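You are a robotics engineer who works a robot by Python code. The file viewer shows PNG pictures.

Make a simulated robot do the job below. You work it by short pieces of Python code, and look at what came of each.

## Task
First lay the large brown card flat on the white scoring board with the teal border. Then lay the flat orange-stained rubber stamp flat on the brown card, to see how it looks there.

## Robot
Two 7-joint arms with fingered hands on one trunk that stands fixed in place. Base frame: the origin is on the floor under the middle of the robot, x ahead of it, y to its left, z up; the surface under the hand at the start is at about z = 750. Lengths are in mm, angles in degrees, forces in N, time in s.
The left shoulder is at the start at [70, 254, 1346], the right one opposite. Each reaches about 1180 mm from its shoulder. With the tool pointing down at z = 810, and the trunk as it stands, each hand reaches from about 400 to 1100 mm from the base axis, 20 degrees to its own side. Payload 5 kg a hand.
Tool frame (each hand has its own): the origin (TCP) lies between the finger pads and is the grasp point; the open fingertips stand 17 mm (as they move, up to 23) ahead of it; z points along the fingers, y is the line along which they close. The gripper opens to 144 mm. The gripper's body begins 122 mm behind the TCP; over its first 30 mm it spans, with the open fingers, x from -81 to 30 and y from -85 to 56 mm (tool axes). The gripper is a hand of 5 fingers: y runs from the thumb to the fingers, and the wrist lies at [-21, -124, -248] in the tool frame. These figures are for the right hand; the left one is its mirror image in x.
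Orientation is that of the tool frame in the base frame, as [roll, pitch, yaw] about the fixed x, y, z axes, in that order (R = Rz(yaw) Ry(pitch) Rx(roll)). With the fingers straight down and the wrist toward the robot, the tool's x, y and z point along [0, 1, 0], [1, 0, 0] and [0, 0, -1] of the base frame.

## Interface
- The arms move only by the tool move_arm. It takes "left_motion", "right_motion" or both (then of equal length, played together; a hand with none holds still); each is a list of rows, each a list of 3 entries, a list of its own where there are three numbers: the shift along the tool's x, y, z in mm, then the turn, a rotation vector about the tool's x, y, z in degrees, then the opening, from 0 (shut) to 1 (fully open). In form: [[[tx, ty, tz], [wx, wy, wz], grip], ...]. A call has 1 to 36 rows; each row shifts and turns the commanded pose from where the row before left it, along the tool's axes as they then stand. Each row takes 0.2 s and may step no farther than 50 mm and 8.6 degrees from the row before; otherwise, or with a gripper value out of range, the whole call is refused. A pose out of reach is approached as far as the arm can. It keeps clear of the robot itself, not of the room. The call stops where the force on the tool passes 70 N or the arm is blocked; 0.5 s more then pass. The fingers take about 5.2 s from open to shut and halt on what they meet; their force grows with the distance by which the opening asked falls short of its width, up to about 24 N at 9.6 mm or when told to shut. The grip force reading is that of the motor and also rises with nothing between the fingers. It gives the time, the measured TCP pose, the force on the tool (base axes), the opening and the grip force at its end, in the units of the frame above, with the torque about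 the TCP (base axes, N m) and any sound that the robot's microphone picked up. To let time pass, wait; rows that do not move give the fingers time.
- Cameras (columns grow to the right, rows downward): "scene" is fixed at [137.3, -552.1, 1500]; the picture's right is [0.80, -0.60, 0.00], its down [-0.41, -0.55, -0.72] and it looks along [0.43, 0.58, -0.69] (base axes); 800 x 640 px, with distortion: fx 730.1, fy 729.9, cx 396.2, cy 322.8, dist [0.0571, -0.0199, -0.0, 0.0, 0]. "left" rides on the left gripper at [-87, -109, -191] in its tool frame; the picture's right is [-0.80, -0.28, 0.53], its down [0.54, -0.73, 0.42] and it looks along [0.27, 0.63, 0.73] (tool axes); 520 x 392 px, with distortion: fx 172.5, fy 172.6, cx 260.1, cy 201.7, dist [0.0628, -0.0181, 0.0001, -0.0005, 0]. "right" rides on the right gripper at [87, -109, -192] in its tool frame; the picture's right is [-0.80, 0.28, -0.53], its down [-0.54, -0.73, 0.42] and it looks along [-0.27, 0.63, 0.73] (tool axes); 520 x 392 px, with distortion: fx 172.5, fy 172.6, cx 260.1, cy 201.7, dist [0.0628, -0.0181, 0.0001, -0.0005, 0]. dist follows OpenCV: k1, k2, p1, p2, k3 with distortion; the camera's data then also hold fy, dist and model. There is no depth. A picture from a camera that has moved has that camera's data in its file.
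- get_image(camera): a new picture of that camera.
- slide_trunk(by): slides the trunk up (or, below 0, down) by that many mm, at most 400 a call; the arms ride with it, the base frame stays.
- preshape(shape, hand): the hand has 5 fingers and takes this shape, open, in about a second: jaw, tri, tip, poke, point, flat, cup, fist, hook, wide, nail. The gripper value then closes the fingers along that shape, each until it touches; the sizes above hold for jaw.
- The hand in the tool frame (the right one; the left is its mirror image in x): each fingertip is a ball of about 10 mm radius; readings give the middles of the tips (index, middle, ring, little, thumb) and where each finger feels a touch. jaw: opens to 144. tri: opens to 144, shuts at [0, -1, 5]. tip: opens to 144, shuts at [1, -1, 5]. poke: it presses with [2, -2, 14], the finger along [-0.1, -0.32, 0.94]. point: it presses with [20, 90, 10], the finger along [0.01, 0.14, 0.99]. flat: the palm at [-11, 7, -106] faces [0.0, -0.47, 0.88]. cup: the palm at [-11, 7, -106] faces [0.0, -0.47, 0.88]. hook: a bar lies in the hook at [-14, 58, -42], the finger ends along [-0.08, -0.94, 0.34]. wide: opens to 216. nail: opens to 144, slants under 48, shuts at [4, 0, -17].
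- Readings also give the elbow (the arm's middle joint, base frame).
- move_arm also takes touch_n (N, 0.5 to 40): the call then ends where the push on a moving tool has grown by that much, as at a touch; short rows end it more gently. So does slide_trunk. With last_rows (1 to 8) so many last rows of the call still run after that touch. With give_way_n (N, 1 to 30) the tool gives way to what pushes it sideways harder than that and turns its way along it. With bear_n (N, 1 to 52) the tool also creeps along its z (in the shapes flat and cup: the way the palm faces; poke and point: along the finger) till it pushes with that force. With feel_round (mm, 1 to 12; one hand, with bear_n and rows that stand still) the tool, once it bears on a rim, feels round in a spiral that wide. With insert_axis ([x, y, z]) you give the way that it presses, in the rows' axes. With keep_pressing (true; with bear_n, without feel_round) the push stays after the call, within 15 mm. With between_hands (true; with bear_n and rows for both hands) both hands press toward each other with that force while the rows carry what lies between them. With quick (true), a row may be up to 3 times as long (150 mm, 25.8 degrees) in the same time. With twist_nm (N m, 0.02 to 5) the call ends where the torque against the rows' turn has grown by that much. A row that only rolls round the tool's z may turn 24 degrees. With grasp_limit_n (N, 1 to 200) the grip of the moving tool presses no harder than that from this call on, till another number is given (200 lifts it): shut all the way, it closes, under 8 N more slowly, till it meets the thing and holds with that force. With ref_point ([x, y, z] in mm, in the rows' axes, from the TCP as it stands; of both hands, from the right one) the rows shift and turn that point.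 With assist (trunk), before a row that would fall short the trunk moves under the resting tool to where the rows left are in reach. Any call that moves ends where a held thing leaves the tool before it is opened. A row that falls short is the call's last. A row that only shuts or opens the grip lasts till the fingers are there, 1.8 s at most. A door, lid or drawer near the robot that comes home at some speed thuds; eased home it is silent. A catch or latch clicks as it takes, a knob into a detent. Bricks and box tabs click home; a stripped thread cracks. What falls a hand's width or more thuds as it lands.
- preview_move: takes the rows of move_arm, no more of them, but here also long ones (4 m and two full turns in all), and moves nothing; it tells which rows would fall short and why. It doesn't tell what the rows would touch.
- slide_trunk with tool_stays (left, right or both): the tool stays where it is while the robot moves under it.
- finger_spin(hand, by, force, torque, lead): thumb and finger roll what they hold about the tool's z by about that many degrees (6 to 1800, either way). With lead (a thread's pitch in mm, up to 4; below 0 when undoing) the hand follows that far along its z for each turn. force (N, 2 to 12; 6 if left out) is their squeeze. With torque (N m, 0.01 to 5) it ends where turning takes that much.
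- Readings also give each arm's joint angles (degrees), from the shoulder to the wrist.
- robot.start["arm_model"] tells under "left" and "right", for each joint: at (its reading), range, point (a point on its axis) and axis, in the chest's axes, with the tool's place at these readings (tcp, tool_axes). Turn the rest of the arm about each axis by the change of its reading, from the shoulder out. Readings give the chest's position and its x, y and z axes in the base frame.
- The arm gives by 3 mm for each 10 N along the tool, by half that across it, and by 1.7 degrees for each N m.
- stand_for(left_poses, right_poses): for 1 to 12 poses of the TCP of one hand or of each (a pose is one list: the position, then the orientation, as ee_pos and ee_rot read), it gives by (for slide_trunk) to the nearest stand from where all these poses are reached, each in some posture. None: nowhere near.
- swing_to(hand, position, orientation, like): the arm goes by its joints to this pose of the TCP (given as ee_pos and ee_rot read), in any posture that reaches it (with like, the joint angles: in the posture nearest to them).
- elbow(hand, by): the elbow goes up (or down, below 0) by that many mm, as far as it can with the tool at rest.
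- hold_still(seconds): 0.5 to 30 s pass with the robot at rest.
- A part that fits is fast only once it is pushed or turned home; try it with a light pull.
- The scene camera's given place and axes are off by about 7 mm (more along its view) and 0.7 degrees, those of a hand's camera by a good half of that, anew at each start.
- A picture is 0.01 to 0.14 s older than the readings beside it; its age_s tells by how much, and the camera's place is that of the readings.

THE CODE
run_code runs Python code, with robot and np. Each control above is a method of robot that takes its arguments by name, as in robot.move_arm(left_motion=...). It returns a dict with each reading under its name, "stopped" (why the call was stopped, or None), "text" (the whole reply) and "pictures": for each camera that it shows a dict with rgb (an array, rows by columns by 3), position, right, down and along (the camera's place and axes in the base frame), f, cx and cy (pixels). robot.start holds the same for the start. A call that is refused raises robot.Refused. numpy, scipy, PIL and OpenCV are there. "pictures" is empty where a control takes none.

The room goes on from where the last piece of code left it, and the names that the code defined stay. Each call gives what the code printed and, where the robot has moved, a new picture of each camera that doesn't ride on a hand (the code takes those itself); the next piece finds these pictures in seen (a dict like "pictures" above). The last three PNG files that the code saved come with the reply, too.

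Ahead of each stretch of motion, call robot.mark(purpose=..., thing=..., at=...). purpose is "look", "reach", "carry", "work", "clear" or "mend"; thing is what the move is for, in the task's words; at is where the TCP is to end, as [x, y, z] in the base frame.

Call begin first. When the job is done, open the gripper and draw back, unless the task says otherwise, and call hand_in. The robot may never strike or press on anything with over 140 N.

Request:
begin()

```text
The code runs in /workdir/runs/start0.
clock: 0.0
left_ee_pos: [778.7, 297.0, 975.8]
left_ee_rot: [-179.9, -0.1, 90.0]
left_contact_force: [1.3, -0.7, 0.1]
left_ft_torque: [0.01, -0.02, -0.02]
left_width: 143.5
left_gripper_force: 0.0
left_shape: jaw
left_fingertips: [[-8.9, 80.3, 5.2], [16.1, 81.9, 6.1], [39.3, 83.1, 0.1], [61.5, 80.4, -26.5], [-0.1, -82.6, 3.5]]
left_joint angles: [28.6, 22.3, -10.4, 106.8, 20.0, -93.4, 15.7]
left_elbow: [309.2, 425.3, 980.2]
right_ee_pos: [680.9, -405.1, 1017.9]
right_ee_rot: [-180.0, -0.2, 90.0]
right_contact_force: [-1.2, 0.1, 0.9]
right_ft_torque: [-0.01, 0.01, -0.01]
right_width: 143.6
right_gripper_force: 0.1
right_shape: jaw
right_fingertips: [[8.5, 81.3, 5.5], [-16.1, 82.2, 6.3], [-38.9, 83.2, -0.4], [-61.0, 80.7, -25.9], [0.3, -82.6, 3.3]]
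right_joint angles: [37.9, 69.2, -39.1, 119.4, -128.9, 70.6, -136.1]
right_elbow: [206.1, -683.4, 1214.9]
trunk travel left (down, up): [-444.0, 496.0]
chest position: [7.3, -2.4, 1345.6]
chest axes: [[1.0, -0.0002, -0.005], [0.0002, 1.0, 0.001], [0.005, -0.001, 1.0]]
at 0 s; pictures: scene
```

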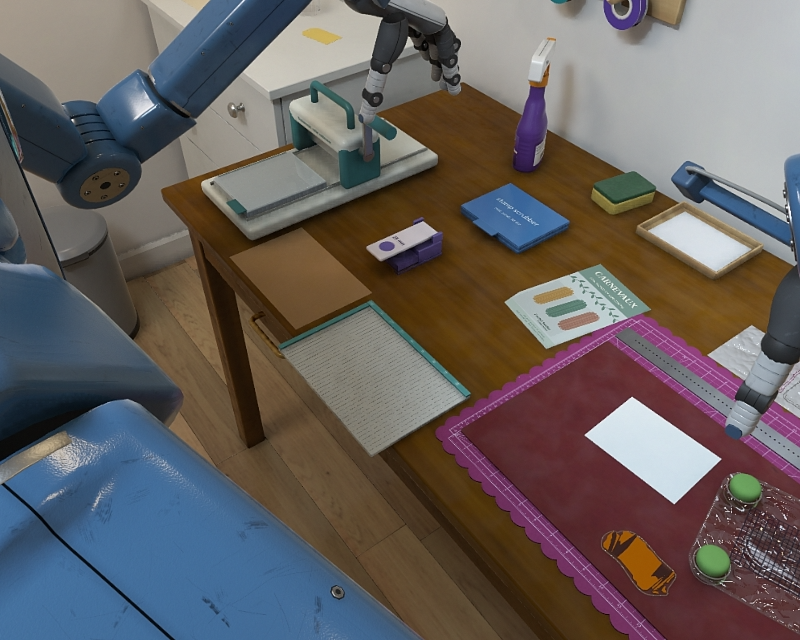

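```python
from PIL import Image
import cv2, json
print(robot.start.keys())
print(robot.start['arm_model'])
P={}
for c in ['scene','left','right']:
    r=robot.get_image(camera=c)
    p=r['pictures'][c]; P[c]=p
    print(c,{k:v for k,v in p.items() if k!='rgb'})
Image.fromarray(P['scene']['rgb']).resize((1600,1280),Image.LANCZOS).save('scene.png')
Image.fromarray(P['left']['rgb']).resize((1300,980),Image.LANCZOS).save('left.png')
Image.fromarray(P['right']['rgb']).resize((1300,980),Image.LANCZOS).save('right.png')
```

```text
dict_keys(['stopped', 'text', 'clock', 'left_ee_pos', 'left_ee_rot', 'left_contact_force', 'left_ft_torque', 'left_width', 'left_gripper_force', 'left_shape', 'left_fingertips', 'left_joint angles', 'left_elbow', 'right_ee_pos', 'right_ee_rot', 'right_contact_force', 'right_ft_torque', 'right_width', 'right_gripper_force', 'right_shape', 'right_fingertips', 'right_joint angles', 'right_elbow', 'trunk travel left (down, up)', 'chest position', 'chest axes', 'pictures', 'arm_model'])
{'left': {'at': [28.59, 22.29, -10.45, 106.83, 20.01, -93.36, 15.71], 'range': [[-66.0, 170.0], [-23.0, 147.0], [-147.0, 147.0], [2.0, 144.0], [-164.0, 164.0], [-115.0, 115.0], [-172.0, 172.0]], 'point': [[63.3, 173.1, 0.6], [63.3, 255.1, 0.5], [126.0, 308.2, -113.3], [303.8, 426.3, -364.3], [428.4, 400.1, -300.0], [641.9, 320.8, -114.4], [675.4, 320.8, -158.1]], 'axis': [[0.0, -1.0, 0.001], [0.8757, 0.0005, 0.4828], [-0.4468, -0.3784, 0.8107], [0.0213, -0.9104, -0.4132], [-0.7267, 0.2698, -0.6318], [-0.2149, -0.9628, -0.1639], [-0.6088, 0.0009, 0.7933]], 'slides': [False, False, False, False, False, False, False], 'tcp': [768.3, 299.3, -361.5], 'tool_axes': [[0.0002, 1.0, -0.001], [1.0, -0.0001, 0.0088], [0.0088, -0.001, -1.0]]}, 'right': {'at': [37.92, 69.25, -39.13, 119.36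, -128.95, 70.62, -136.12], 'range': [[-66.0, 170.0], [-23.0, 147.0], [-147.0, 147.0], [2.0, 144.0], [-164.0, 164.0], [-115.0, 115.0], [-172.0, 172.0]], 'point': [[63.3, -170.3, 0.9], [63.3, -252.3, 1.0], [94.0, -383.7, -37.9], [200.1, -682.2, -128.3], [326.2, -616.7, -115.8], [544.1, -424.7, -71.8], [577.6, -424.7, -115.4]], 'axis': [[0.0, -1.0, 0.001], [-0.7858, -0.0006, -0.6185], [0.2191, -0.9354, -0.2775], [0.0472, -0.2739, 0.9606], [0.7419, 0.6536, 0.1499], [-0.5499, 0.7209, -0.4218], [0.6082, -0.0006, -0.7938]], 'slides': [False, False, False, False, False, False, False], 'tcp': [670.4, -403.6, -319.0], 'tool_axes': [[0.0005, 1.0, -0.0004], [1.0, -0.0005, 0.008], [0.008, -0.0004, -1.0]]}}
scene {'position': array([ 137.3, -552.1, 1500. ]), 'right': array([ 0.8013, -0.5983,  0.    ]), 'down': array([-0.4141, -0.5546, -0.7218]), 'along': array([ 0.4318,  0.5783, -0.6922]), 'f': 730.1, 'cx': 396.2, 'cy': 322.8, 'fy': 729.9, 'dist': array([ 0.0571, -0.0199, -0.    ,  0.    ,  0.    ]), 'model': 'radial', 'age_s': 0.037}
left {'position': array([ 668.4,  210.1, 1168.9]), 'right': array([-0.2848, -0.7952, -0.5352]), 'down': array([-0.7257,  0.5437, -0.4216]), 'along': array([ 0.6263,  0.2684, -0.732 ]), 'f': 172.5, 'cx': 260.1, 'cy': 201.7, 'fy': 172.6, 'dist': array([ 0.0628, -0.0181,  0.0001, -0.0005,  0.    ]), 'model': 'radial', 'age_s': 0.033}
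right {'position': array([ 572.6, -319.1, 1209.5]), 'right': array([ 0.2841, -0.798 ,  0.5314]), 'down': array([-0.7279, -0.5403, -0.4223]), 'along': array([ 0.6241, -0.2668, -0.7343]), 'f': 172.5, 'cx': 260.1, 'cy': 201.7, 'fy': 172.6, 'dist': array([ 0.0628, -0.0181,  0.0001, -0.0005,  0.    ]), 'model': 'radial', 'age_s': 0.022}
at 0 s; pictures: scene.png, left.png, right.png
```

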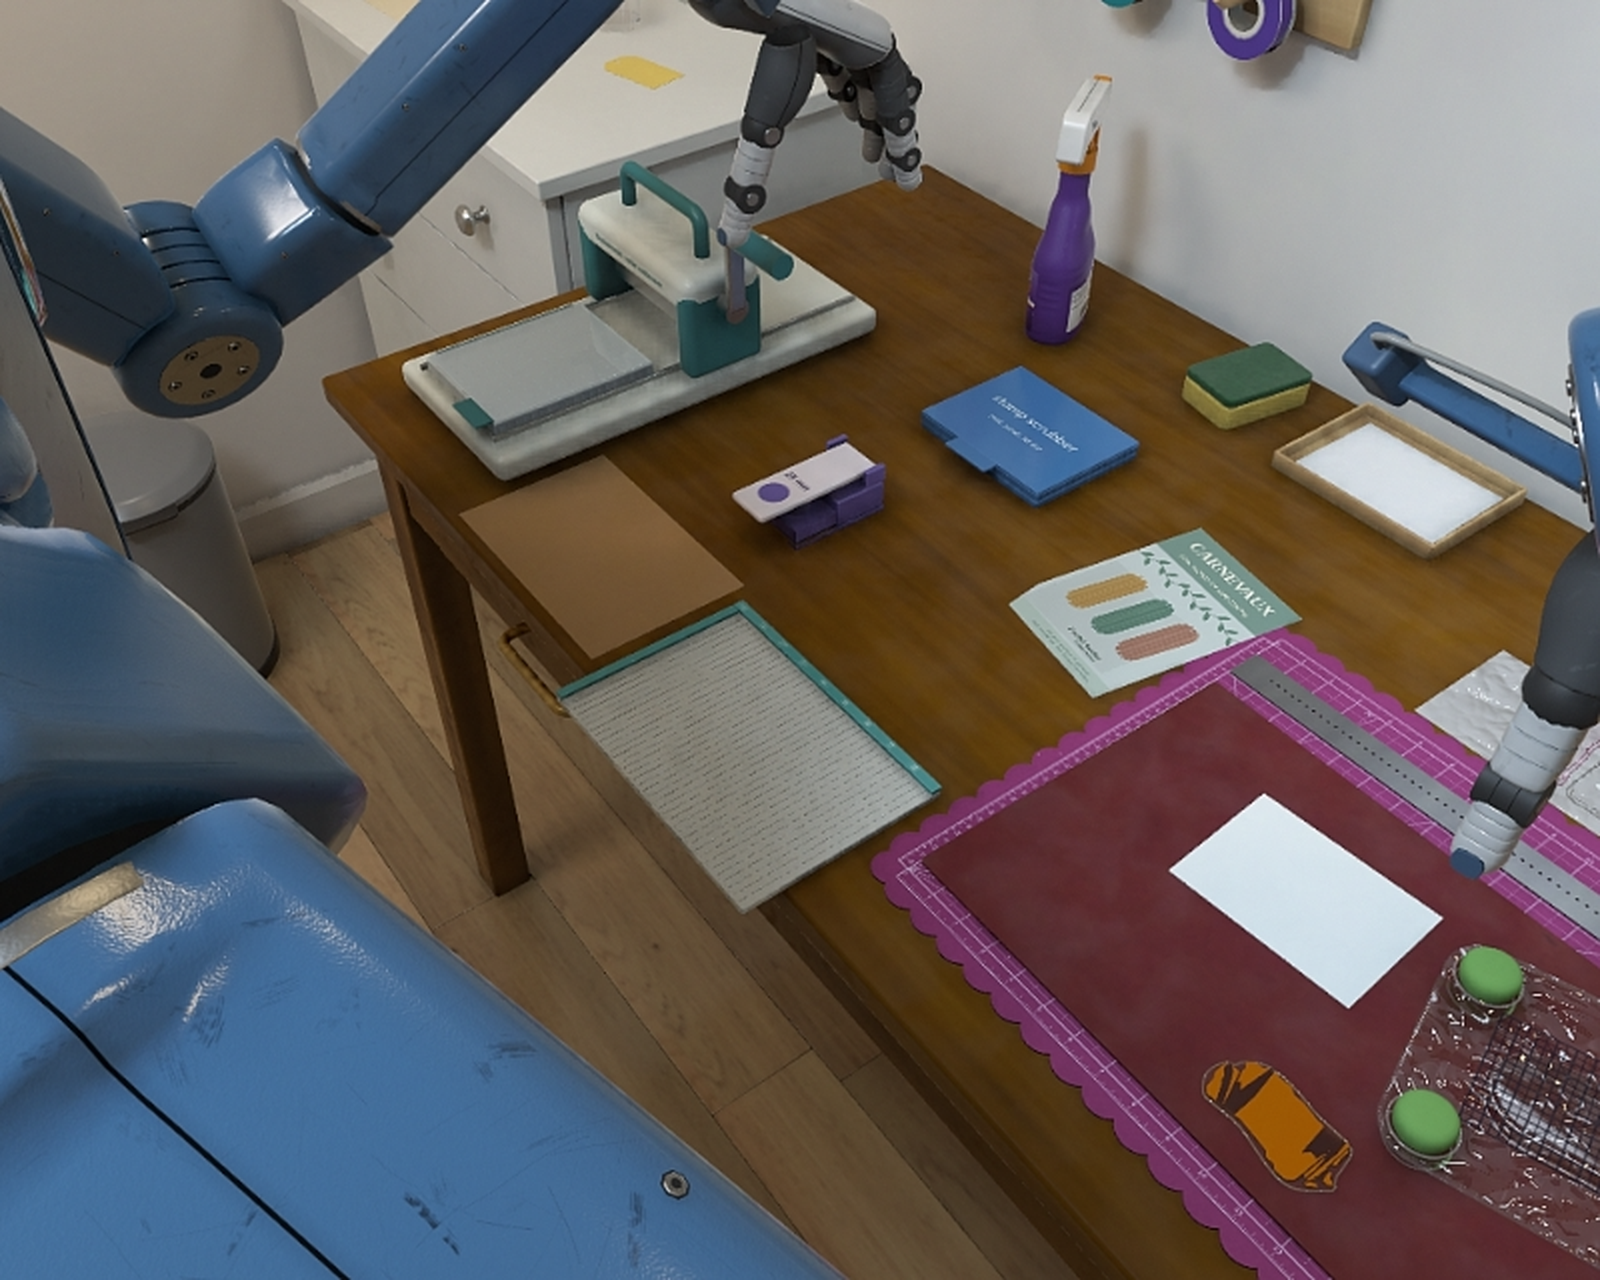

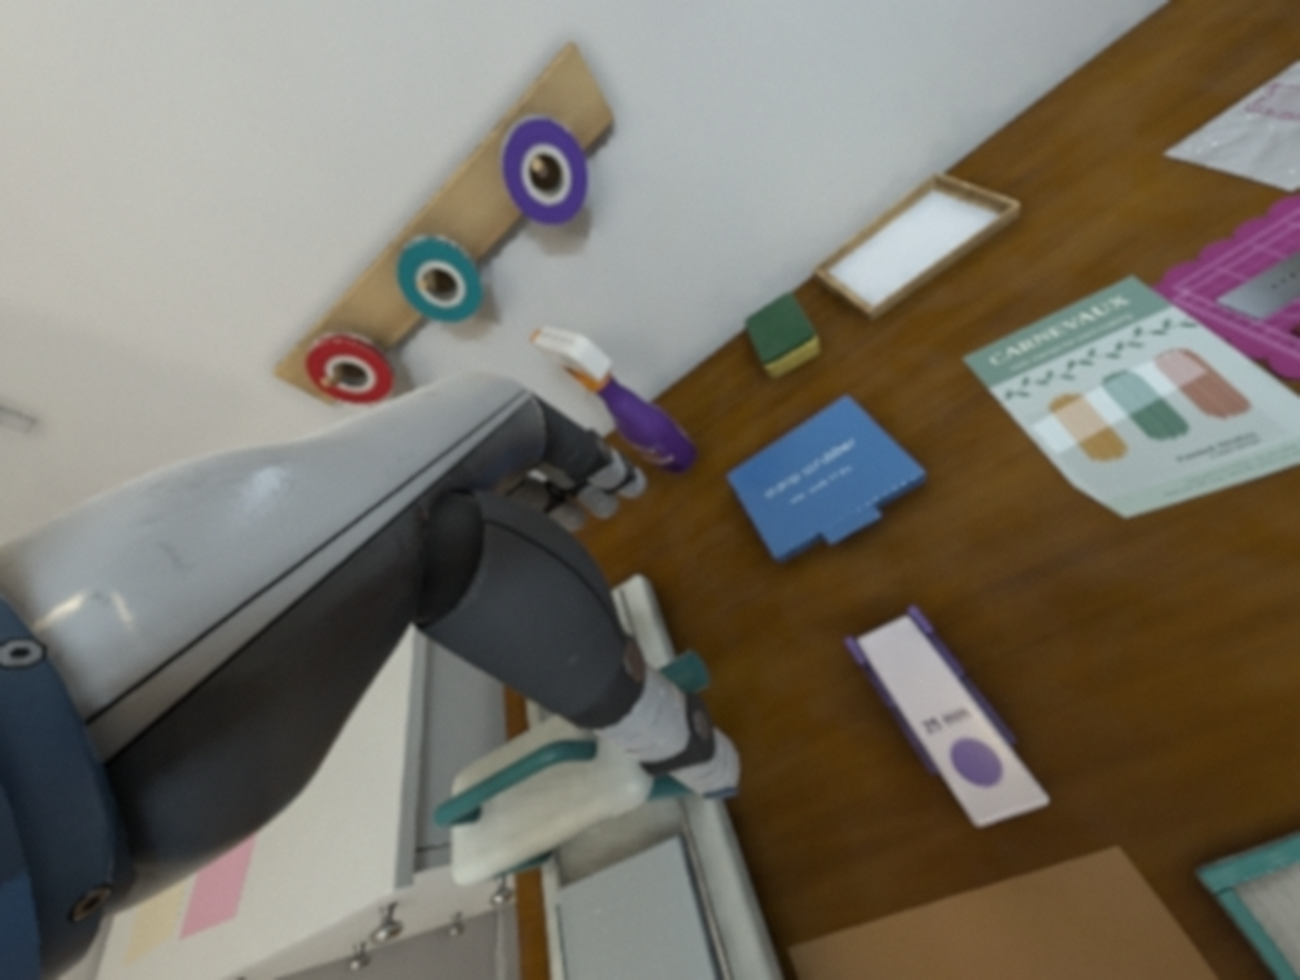

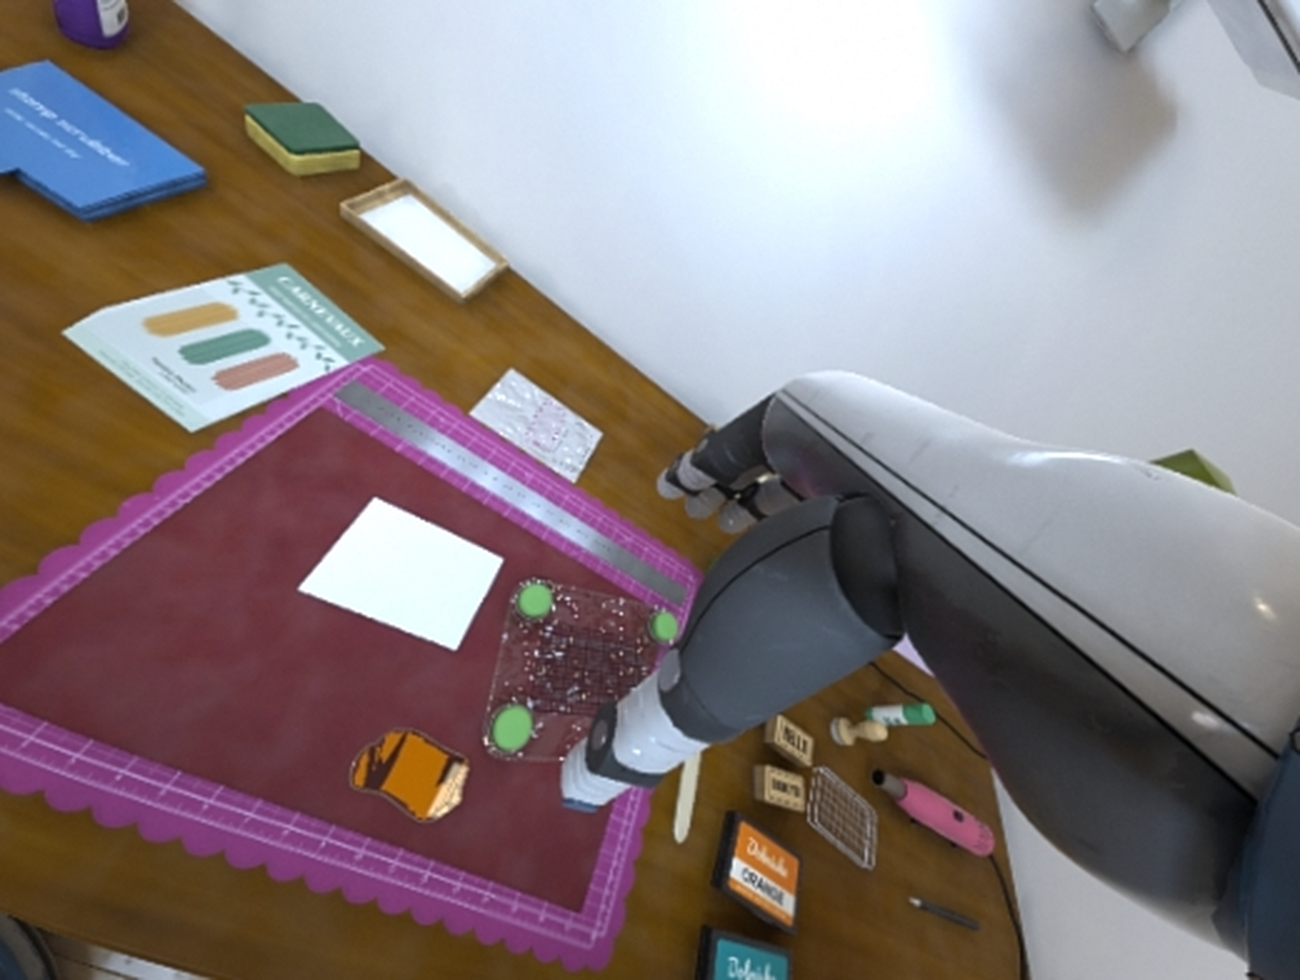

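```python
from scipy.spatial.transform import Rotation as Rot
from PIL import ImageDraw
def K(p): return np.array([[p['f'],0,p['cx']],[0,p['fy'],p['cy']],[0,0,1.]])
def Rc(p): return np.array([p['right'],p['down'],p['along']])
def ray(p,u,v):
    n=cv2.undistortPoints(np.array([[[u,v]]],float),K(p),np.array(p['dist']))[0,0]
    d=Rc(p).T@np.array([n[0],n[1],1]); return d/np.linalg.norm(d)
def onz(p,u,v,z=750):
    d=ray(p,u,v); o=np.array(p['position']); return o+d*(z-o[2])/d[2]
def proj(p,X):
    X=np.asarray(X,float).reshape(-1,3); c=(X-p['position'])@Rc(p).T
    x=c[:,0]/c[:,2]; y=c[:,1]/c[:,2]; r2=x*x+y*y; k1,k2,p1,p2,k3=p['dist']
    s=1+k1*r2+k2*r2**2
    xd=x*s+2*p1*x*y+p2*(r2+2*x*x); yd=y*s+p1*(r2+2*y*y)+2*p2*x*y
    uv=np.stack([p['f']*xd+p['cx'],p['fy']*yd+p['cy']],1)
    uv[(c[:,2]<=0)|(r2>4.2)]=-1000
    return uv
def tri(obs):
    A=np.zeros((3,3));b=np.zeros(3)
    for p,u,v in obs:
        d=ray(p,u,v);M=np.eye(3)-np.outer(d,d);A+=M;b+=M@p['position']
    X=np.linalg.solve(A,b)
    return X,[round(float(np.linalg.norm(np.cross(X-p['position'],ray(p,u,v)))),1) for p,u,v in obs]
def ortho(p,x0,x1,y0,y1,z=750,s=2,grid=50,fn=None):
    xs=np.arange(x1,x0,-1/s); ys=np.arange(y1,y0,-1/s)
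    X,Y=np.meshgrid(xs,ys,indexing='ij')
    uv=proj(p,np.stack([X.ravel(),Y.ravel(),np.full(X.size,z)],1)).astype(np.float32)
    im=cv2.remap(p['rgb'],uv[:,0].reshape(X.shape),uv[:,1].reshape(X.shape),cv2.INTER_CUBIC)
    I=Image.fromarray(im); D=ImageDraw.Draw(I,'RGBA')
    for x in range(int(np.ceil(x0/grid)*grid),int(x1)+1,grid):
        D.line([(0,(x1-x)*s),(I.width,(x1-x)*s)],fill=(255,255,0,70)); D.text((2,(x1-x)*s),str(x),fill=(255,255,0))
    for y in range(int(np.ceil(y0/grid)*grid),int(y1)+1,grid):
        D.line([((y1-y)*s,0),((y1-y)*s,I.height)],fill=(255,255,0,70)); D.text(((y1-y)*s+2,2),str(y),fill=(255,255,0))
    if fn: I.save(fn)
    return I
def crop(p,u0,v0,u1,v1,s,fn):
    I=Image.fromarray(p['rgb'][v0:v1,u0:u1]).resize(((u1-u0)*s,(v1-v0)*s),Image.BICUBIC); I.save(fn); return I
ortho(P['scene'],350,900,-450,600,s=1.5,fn='o1.png')
crop(P['scene'],210,200,490,470,5,'c1.png')
crop(P['scene'],580,510,700,620,10,'c2.png')
```

```text
at 0 s; pictures: o1.png, c1.png, c2.png
```

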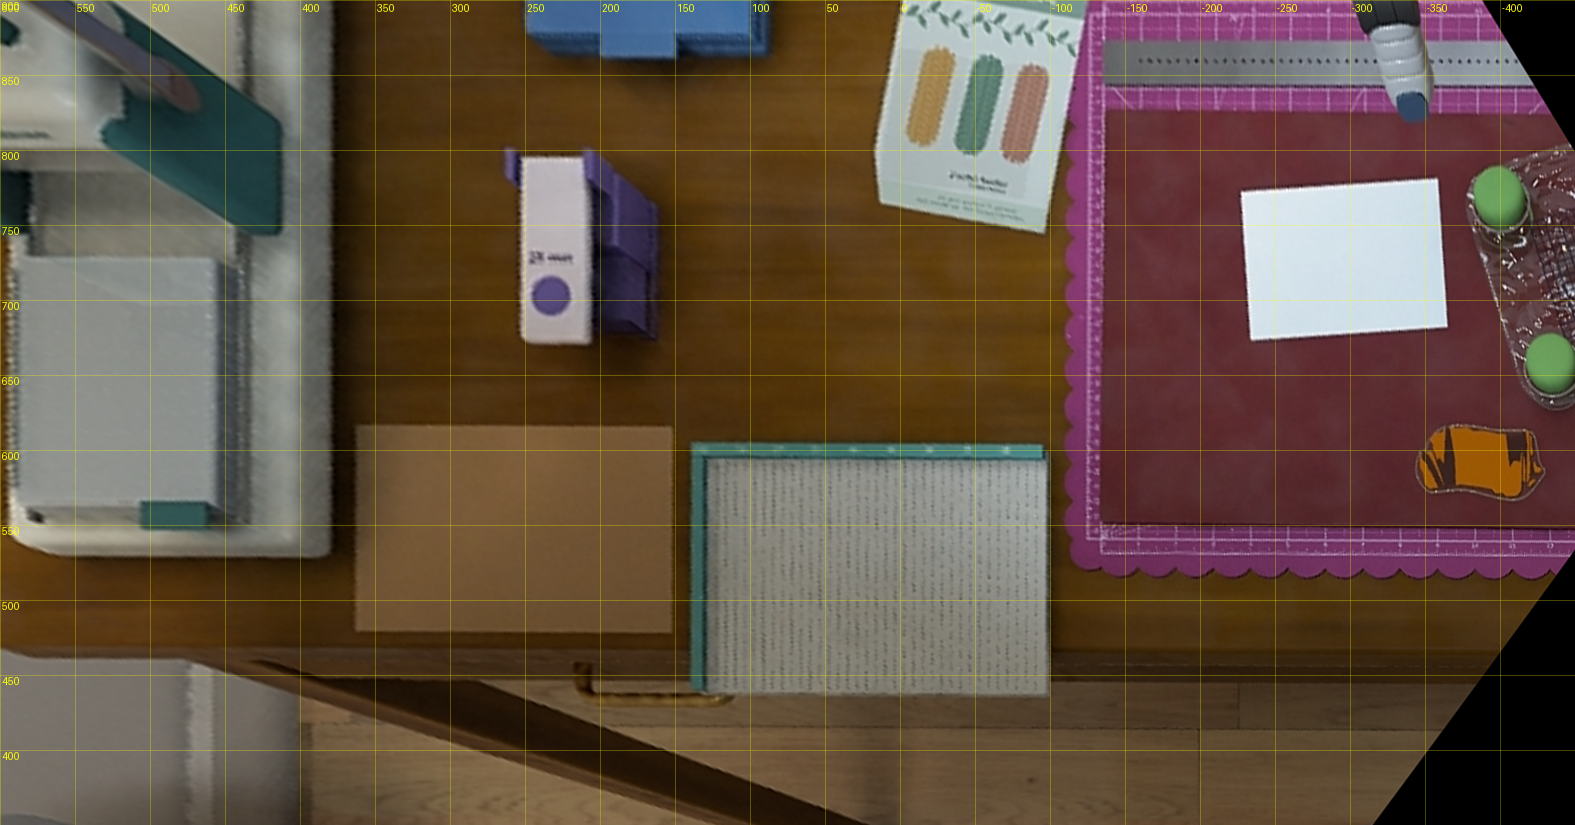

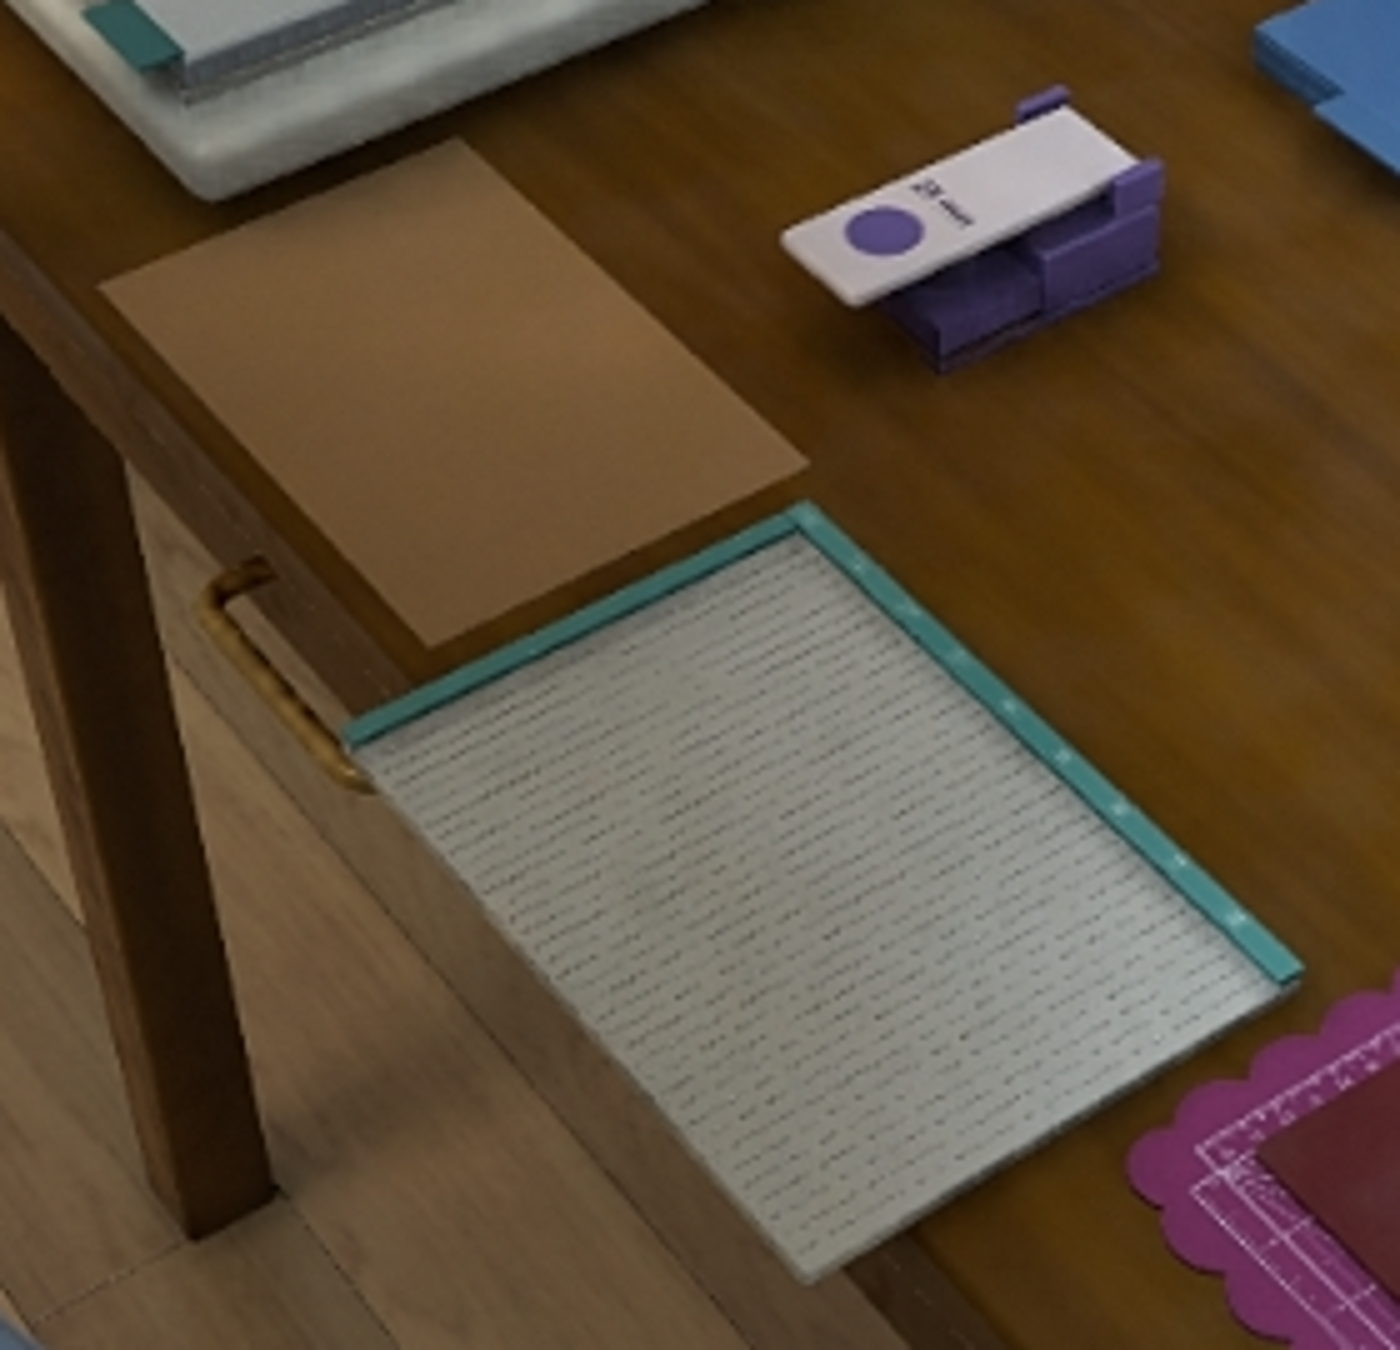

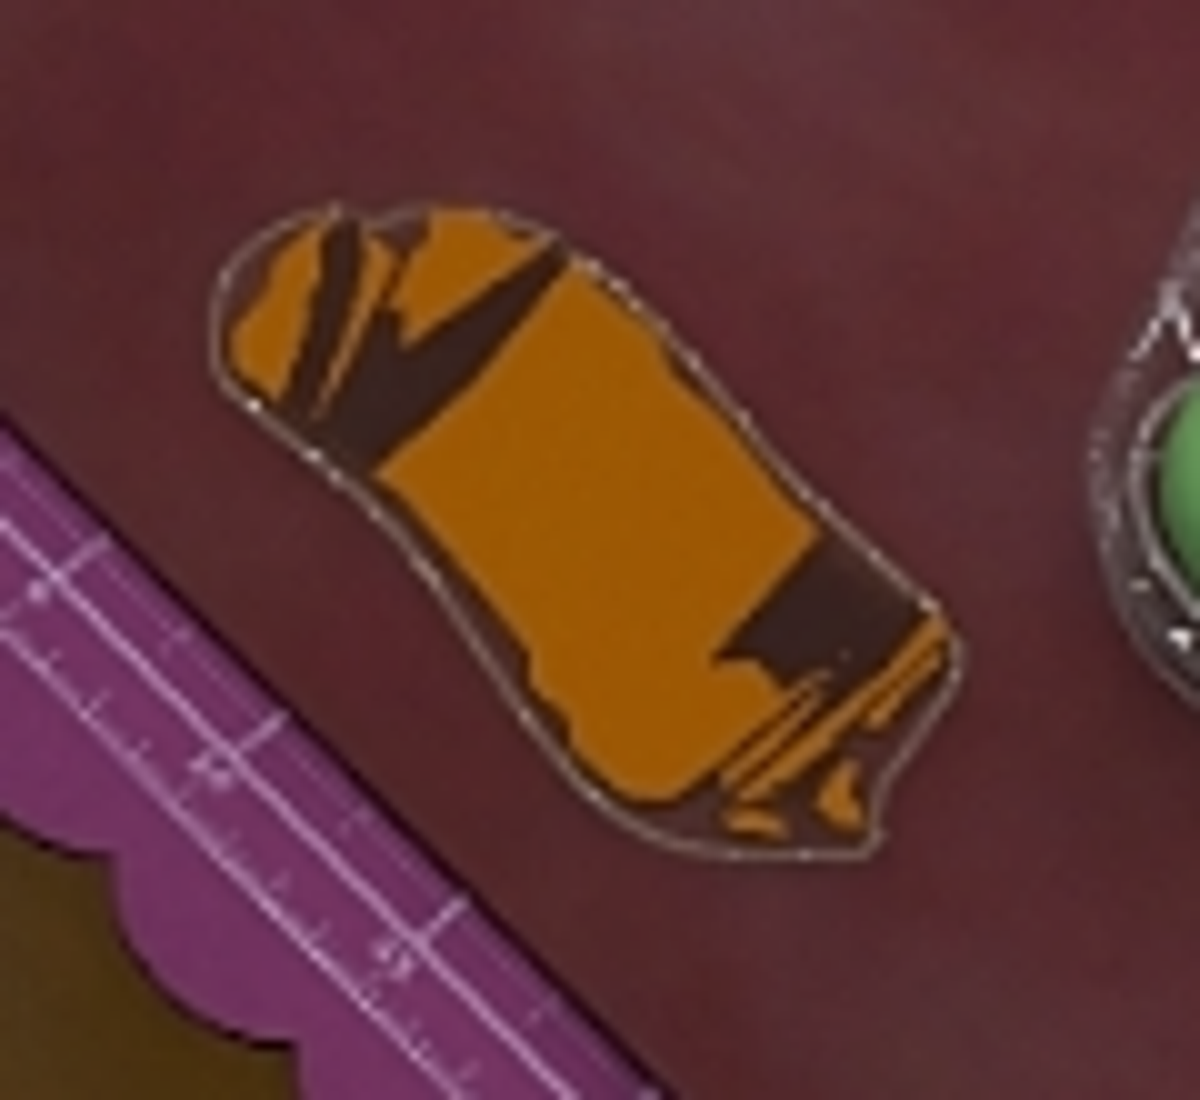

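```python
ortho(P['left'],500,1200,-450,600,s=1.4,fn='o2.png')
ortho(P['right'],400,1200,-600,450,s=1.4,fn='o3.png')
ortho(P['scene'],500,1200,-450,600,s=1.4,fn='o1.png')
def Rfrom(y,z):
    y=np.array(y,float);z=np.array(z,float);z/=np.linalg.norm(z);y-=z*(y@z);y/=np.linalg.norm(y)
    return np.stack([np.cross(y,z),y,z],1)
def eul(R): return Rot.from_matrix(R).as_euler('xyz',degrees=True)
def Rof(e): return Rot.from_euler('xyz',e,degrees=True).as_matrix()
def Rz(a): return Rot.from_euler('z',a,degrees=True).as_matrix()
def Rb(b,yaw=0):
    b=np.radians(b); return Rz(yaw)@Rfrom([np.cos(b),0,np.sin(b)],[np.sin(b),0,-np.cos(b)])
def Ra(a,yaw=0):
    a=np.radians(a); return Rz(yaw)@Rfrom([-np.sin(a),0,-np.cos(a)],[np.cos(a),0,-np.sin(a)])
for nm,f in [('fingers top',lambda y:Rb(88,y)),('thumb top',lambda y:Ra(2,y))]:
  for yaw in [0,-20,-40,-60,-80]:
    R=f(yaw)
    out=[]
    for pos in [[445,257,750],[412,15,758]]:
        r=robot.stand_for(left_poses=[list(pos)+list(map(float,eul(R)))])
        out.append(r['text'][:100])
    print(nm,yaw,out)
```

```text
fingers top 0 ['by: 0.0', 'by: -100.0']
fingers top -20 ['by: -100.0', 'by: 0.0']
fingers top -40 ['by: -100.0', 'by: 0.0']
fingers top -60 ['by: -100.0', 'by: -100.0']
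fingers top -80 ['by: -200.0', 'by: -100.0']
thumb top 0 ['by: 0.0', 'by: 0.0']
thumb top -20 ['by: 0.0', 'by: 0.0']
thumb top -40 ['by: 0.0', 'by: 0.0']
thumb top -60 ['by: 0.0', 'by: 0.0']
thumb top -80 ['by: 0.0', 'by: 0.0']
at 0 s; pictures: scene, o2.png, o3.png, o1.png
```

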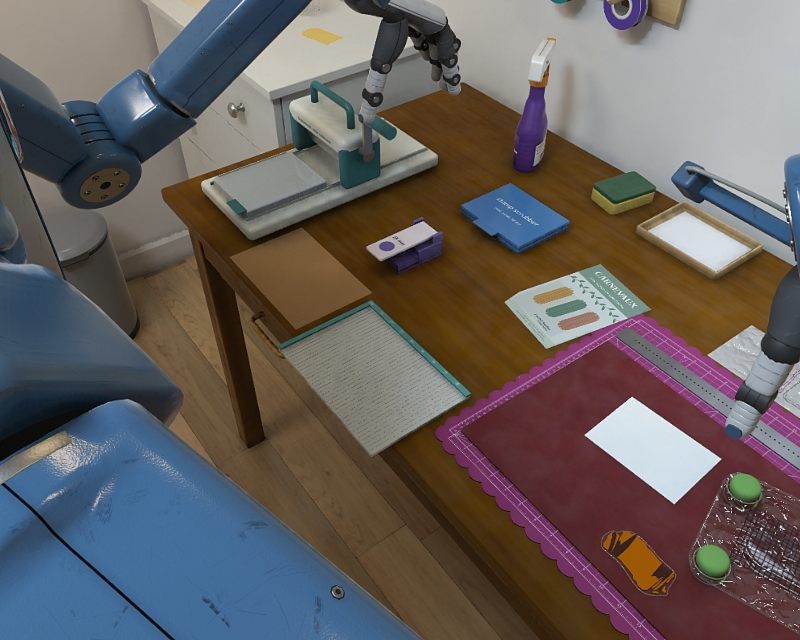

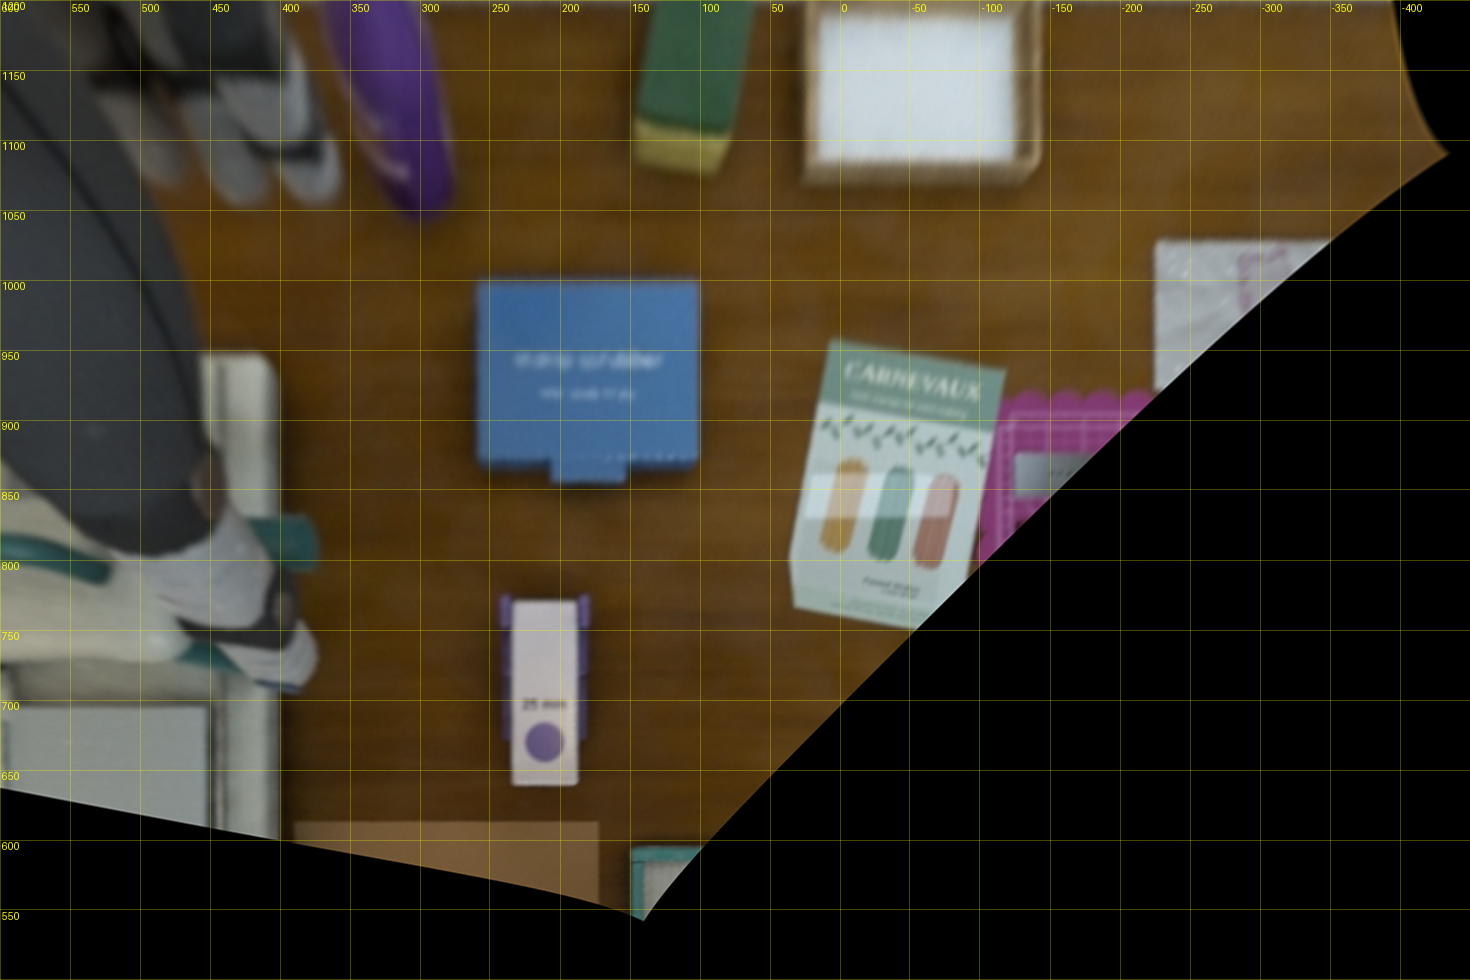

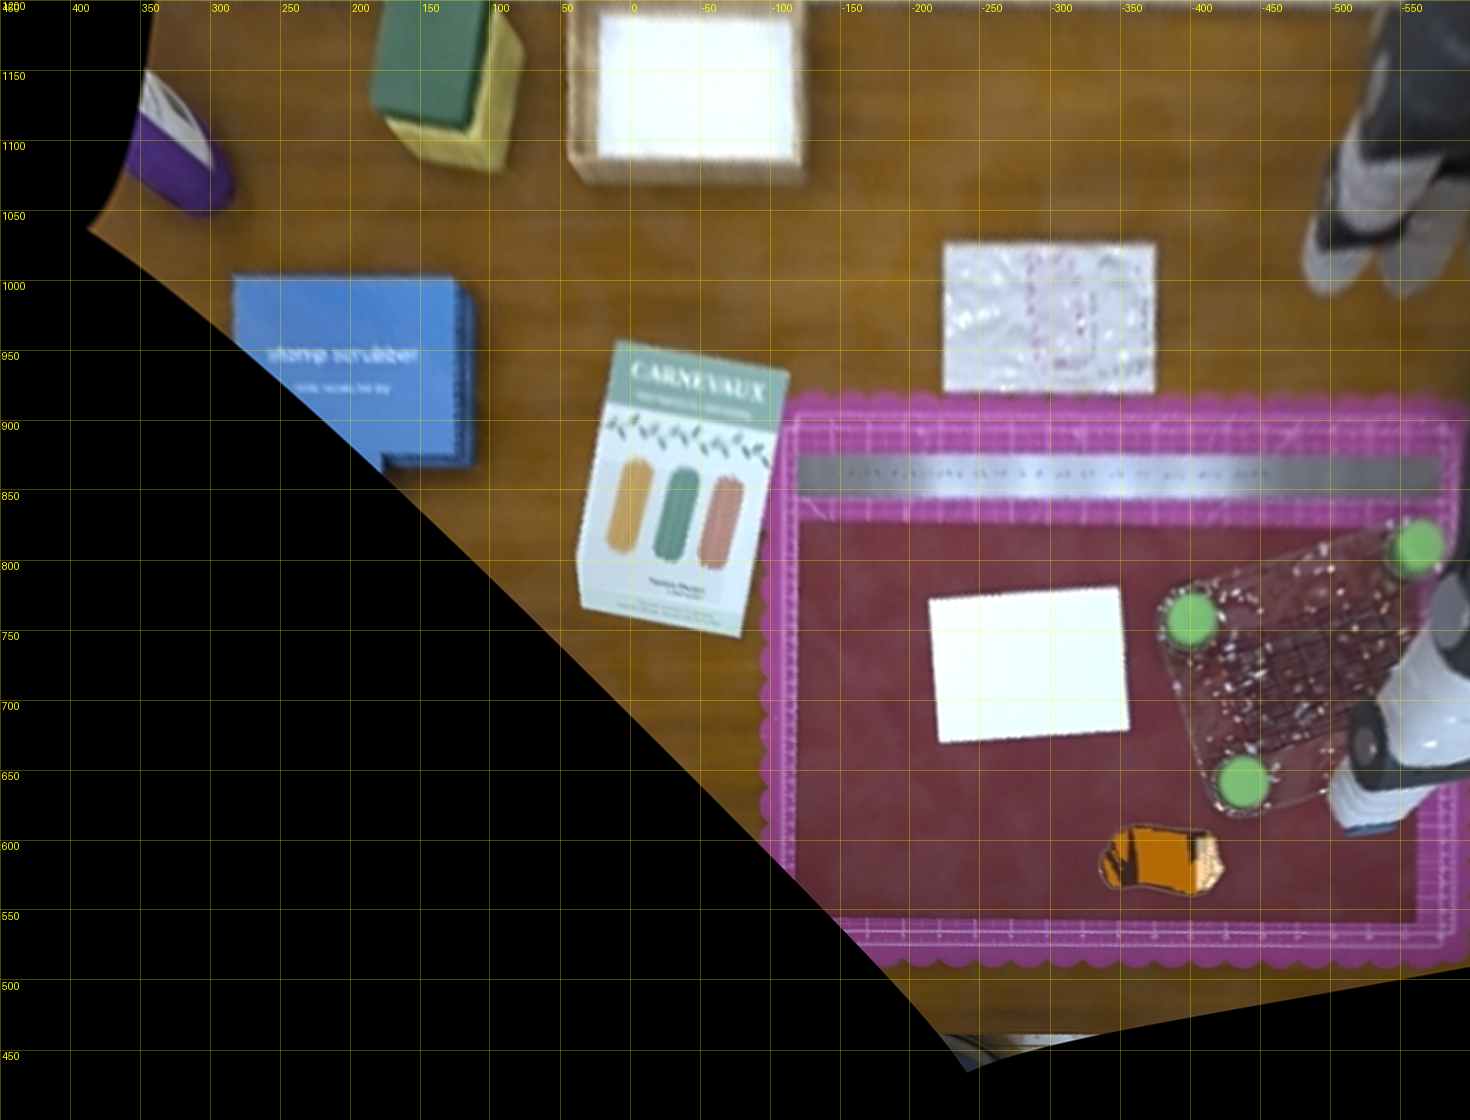

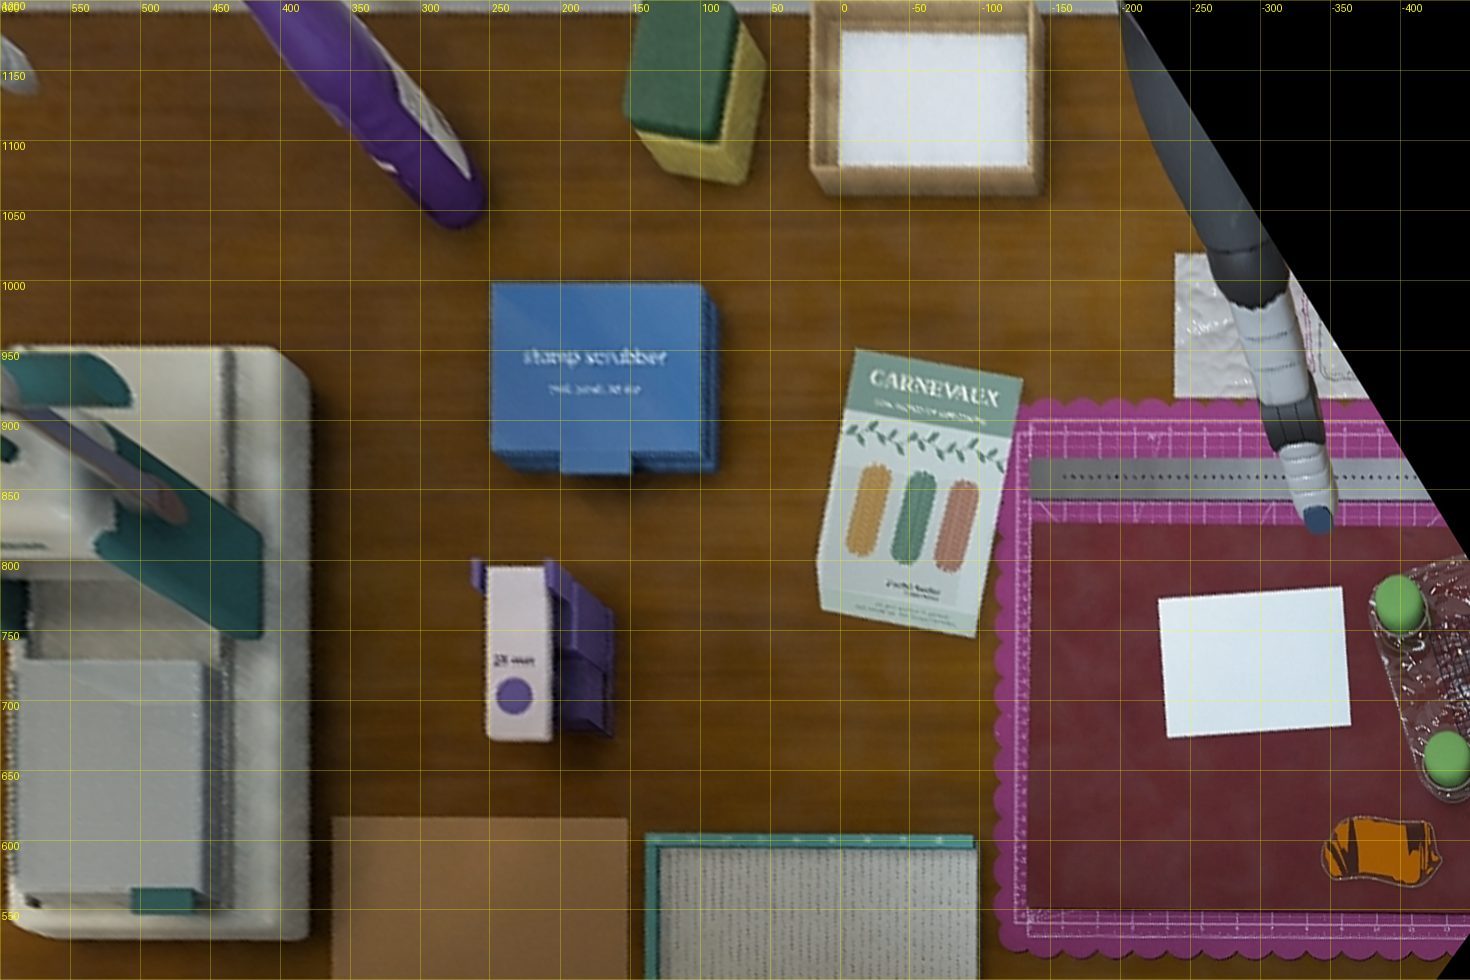

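```python
from scipy.optimize import least_squares
def o2px(c,u,v):
    y1={'left':600,'right':450,'scene':600}[c]
    return proj(P[c],[1200-v/1.4,y1-u/1.4,750])[0]
F={'A':dict(left=(831,338),right=(616,339),scene=(856,348)),
'B':dict(left=(1006,370),right=(790,371),scene=(1023,379)),
'C':dict(left=(794,607),right=(582,607),scene=(821,608)),
'D':dict(right=(741,638),scene=(975,638)),
'E':dict(right=(929,599),scene=(1158,599)),
'F':dict(right=(1119,587),scene=(1342,586)),
'G':dict(right=(1130,730),scene=(1351,724)),
'H':dict(right=(939,743),scene=(1168,738)),
'I':dict(left=(1155,240),right=(943,242),scene=(1174,253)),
'J':dict(left=(294,822),scene=(332,817)),
'K':dict(left=(599,822),scene=(628,818)),
'L':dict(left=(477,281),right=(233,275),scene=(491,283)),
'M':dict(left=(699,281),right=(455,277),scene=(702,284)),
'N':dict(left=(544.5,742),scene=(514,696)),
'O':dict(left=(631,847),scene=(645,833)),
'P':dict(right=(1191,619),scene=(1399,603)),
'Q':dict(right=(1243,781),scene=(1447,758))}
OBS=[(k,c,P[c],o2px(c,*uv)) for k,d in F.items() for c,uv in d.items()]
def corr(p,d):
    q=dict(p); R=Rc(p); R2=Rot.from_rotvec(np.radians(d[3:])).as_matrix()@R
    q['position']=np.array(p['position'])+R.T@d[:3]; q['right'],q['down'],q['along']=R2; return q
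cams=['scene','left','right']
def bundle(OBS,known=[],zprior={}):
    keys=sorted({o[0] for o in OBS})
    X0=[tri([(o[2],*o[3]) for o in OBS if o[0]==k])[0] for k in keys]
    def res(v):
        D={c:v[6*i:6*i+6] for i,c in enumerate(cams)}; X=dict(zip(keys,v[18:].reshape(-1,3)))
        r=[]
        for k,c,p,uv in OBS: r+=list((proj(corr(p,D[c]),X[k])[0]-uv)/0.4)
        for c,p,Xk,uv,s in known: r+=list((proj(corr(p,D[c]),Xk)[0]-uv)/s)
        r+=list(D['scene']/[5,5,10,.5,.5,.5])+list(D['left']/[2.5,2.5,4,.3,.3,.3])+list(D['right']/[2.5,2.5,4,.3,.3,.3])
        for k,(z,s) in zprior.items(): r.append((X[k][2]-z)/s)
        for a,b in [('J','K'),('J','C'),('A','C'),('D','C'),('E','F'),('E','G'),('E','H')]: r.append((X[a][2]-X[b][2])/0.6)
        return np.array(r)
    s=least_squares(res,np.r_[np.zeros(18),np.ravel(X0)],loss='soft_l1')
    return {c:s.x[6*i:6*i+6] for i,c in enumerate(cams)},dict(zip(keys,s.x[18:].reshape(-1,3))),s
S=robot.start
def tipw(r,h,i): return np.array(r[h+'_ee_pos'])+Rof(r[h+'_ee_rot'])@np.array(r[h+'_fingertips'][i])
CAL,X,s=bundle(OBS,[],{'J':(750,3)})
np.set_printoptions(precision=2,suppress=True)
print(CAL,s.cost); 
for k in X: print(k,X[k])
sc=corr(P['scene'],CAL['scene'])
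I=Image.fromarray(P['scene']['rgb']).resize((4000,3200),Image.BICUBIC);D=ImageDraw.Draw(I)
for h in ['left','right']:
    for i in range(5):
        T=tipw(S,h,i); u,v=(proj(sc,T)[0]+.5)*5; r=5*730*10/np.linalg.norm(T-sc['position']); D.ellipse([u-r,v-r,u+r,v+r],outline=(255,0,0))
J=Image.new('RGB',(1500,800)); J.paste(I.crop((1600,0,2500,800)),(0,0)); J.paste(I.crop((3400,1500,4000,2300)),(900,0)); J.save('c1.png')
ortho(sc,380,700,-130,430,s=2.8,fn='o1.png')
```

```text
{'scene': array([ -7.68,  -3.24, -12.75,  -0.33,   0.29,   0.17]), 'left': array([ 0.58, -0.36,  0.84,  0.07, -0.07, -0.09]), 'right': array([-0.18,  0.1 ,  3.07, -0.07,  0.06,  0.11])} 7.056630438115751
A [956.18   7.47 750.77]
B [ 932.25 -115.84  752.37]
C [766.45  32.22 750.48]
D [744.63 -80.98 750.53]
E [ 770.12 -215.9   754.68]
F [ 779.45 -349.31  754.67]
G [ 679.24 -356.64  754.82]
H [ 669.26 -223.61  754.62]
I [1026.49 -223.93  749.95]
J [613.05 389.3  750.58]
K [612.82 172.03 750.62]
L [984.01 256.48 768.2 ]
M [983.37 105.31 768.1 ]
N [669.65 210.76 793.42]
O [596.48 150.75 759.8 ]
P [ 747.58 -395.66  777.87]
Q [ 639.29 -429.99  777.48]
at 0 s; pictures: c1.png, o1.png
```

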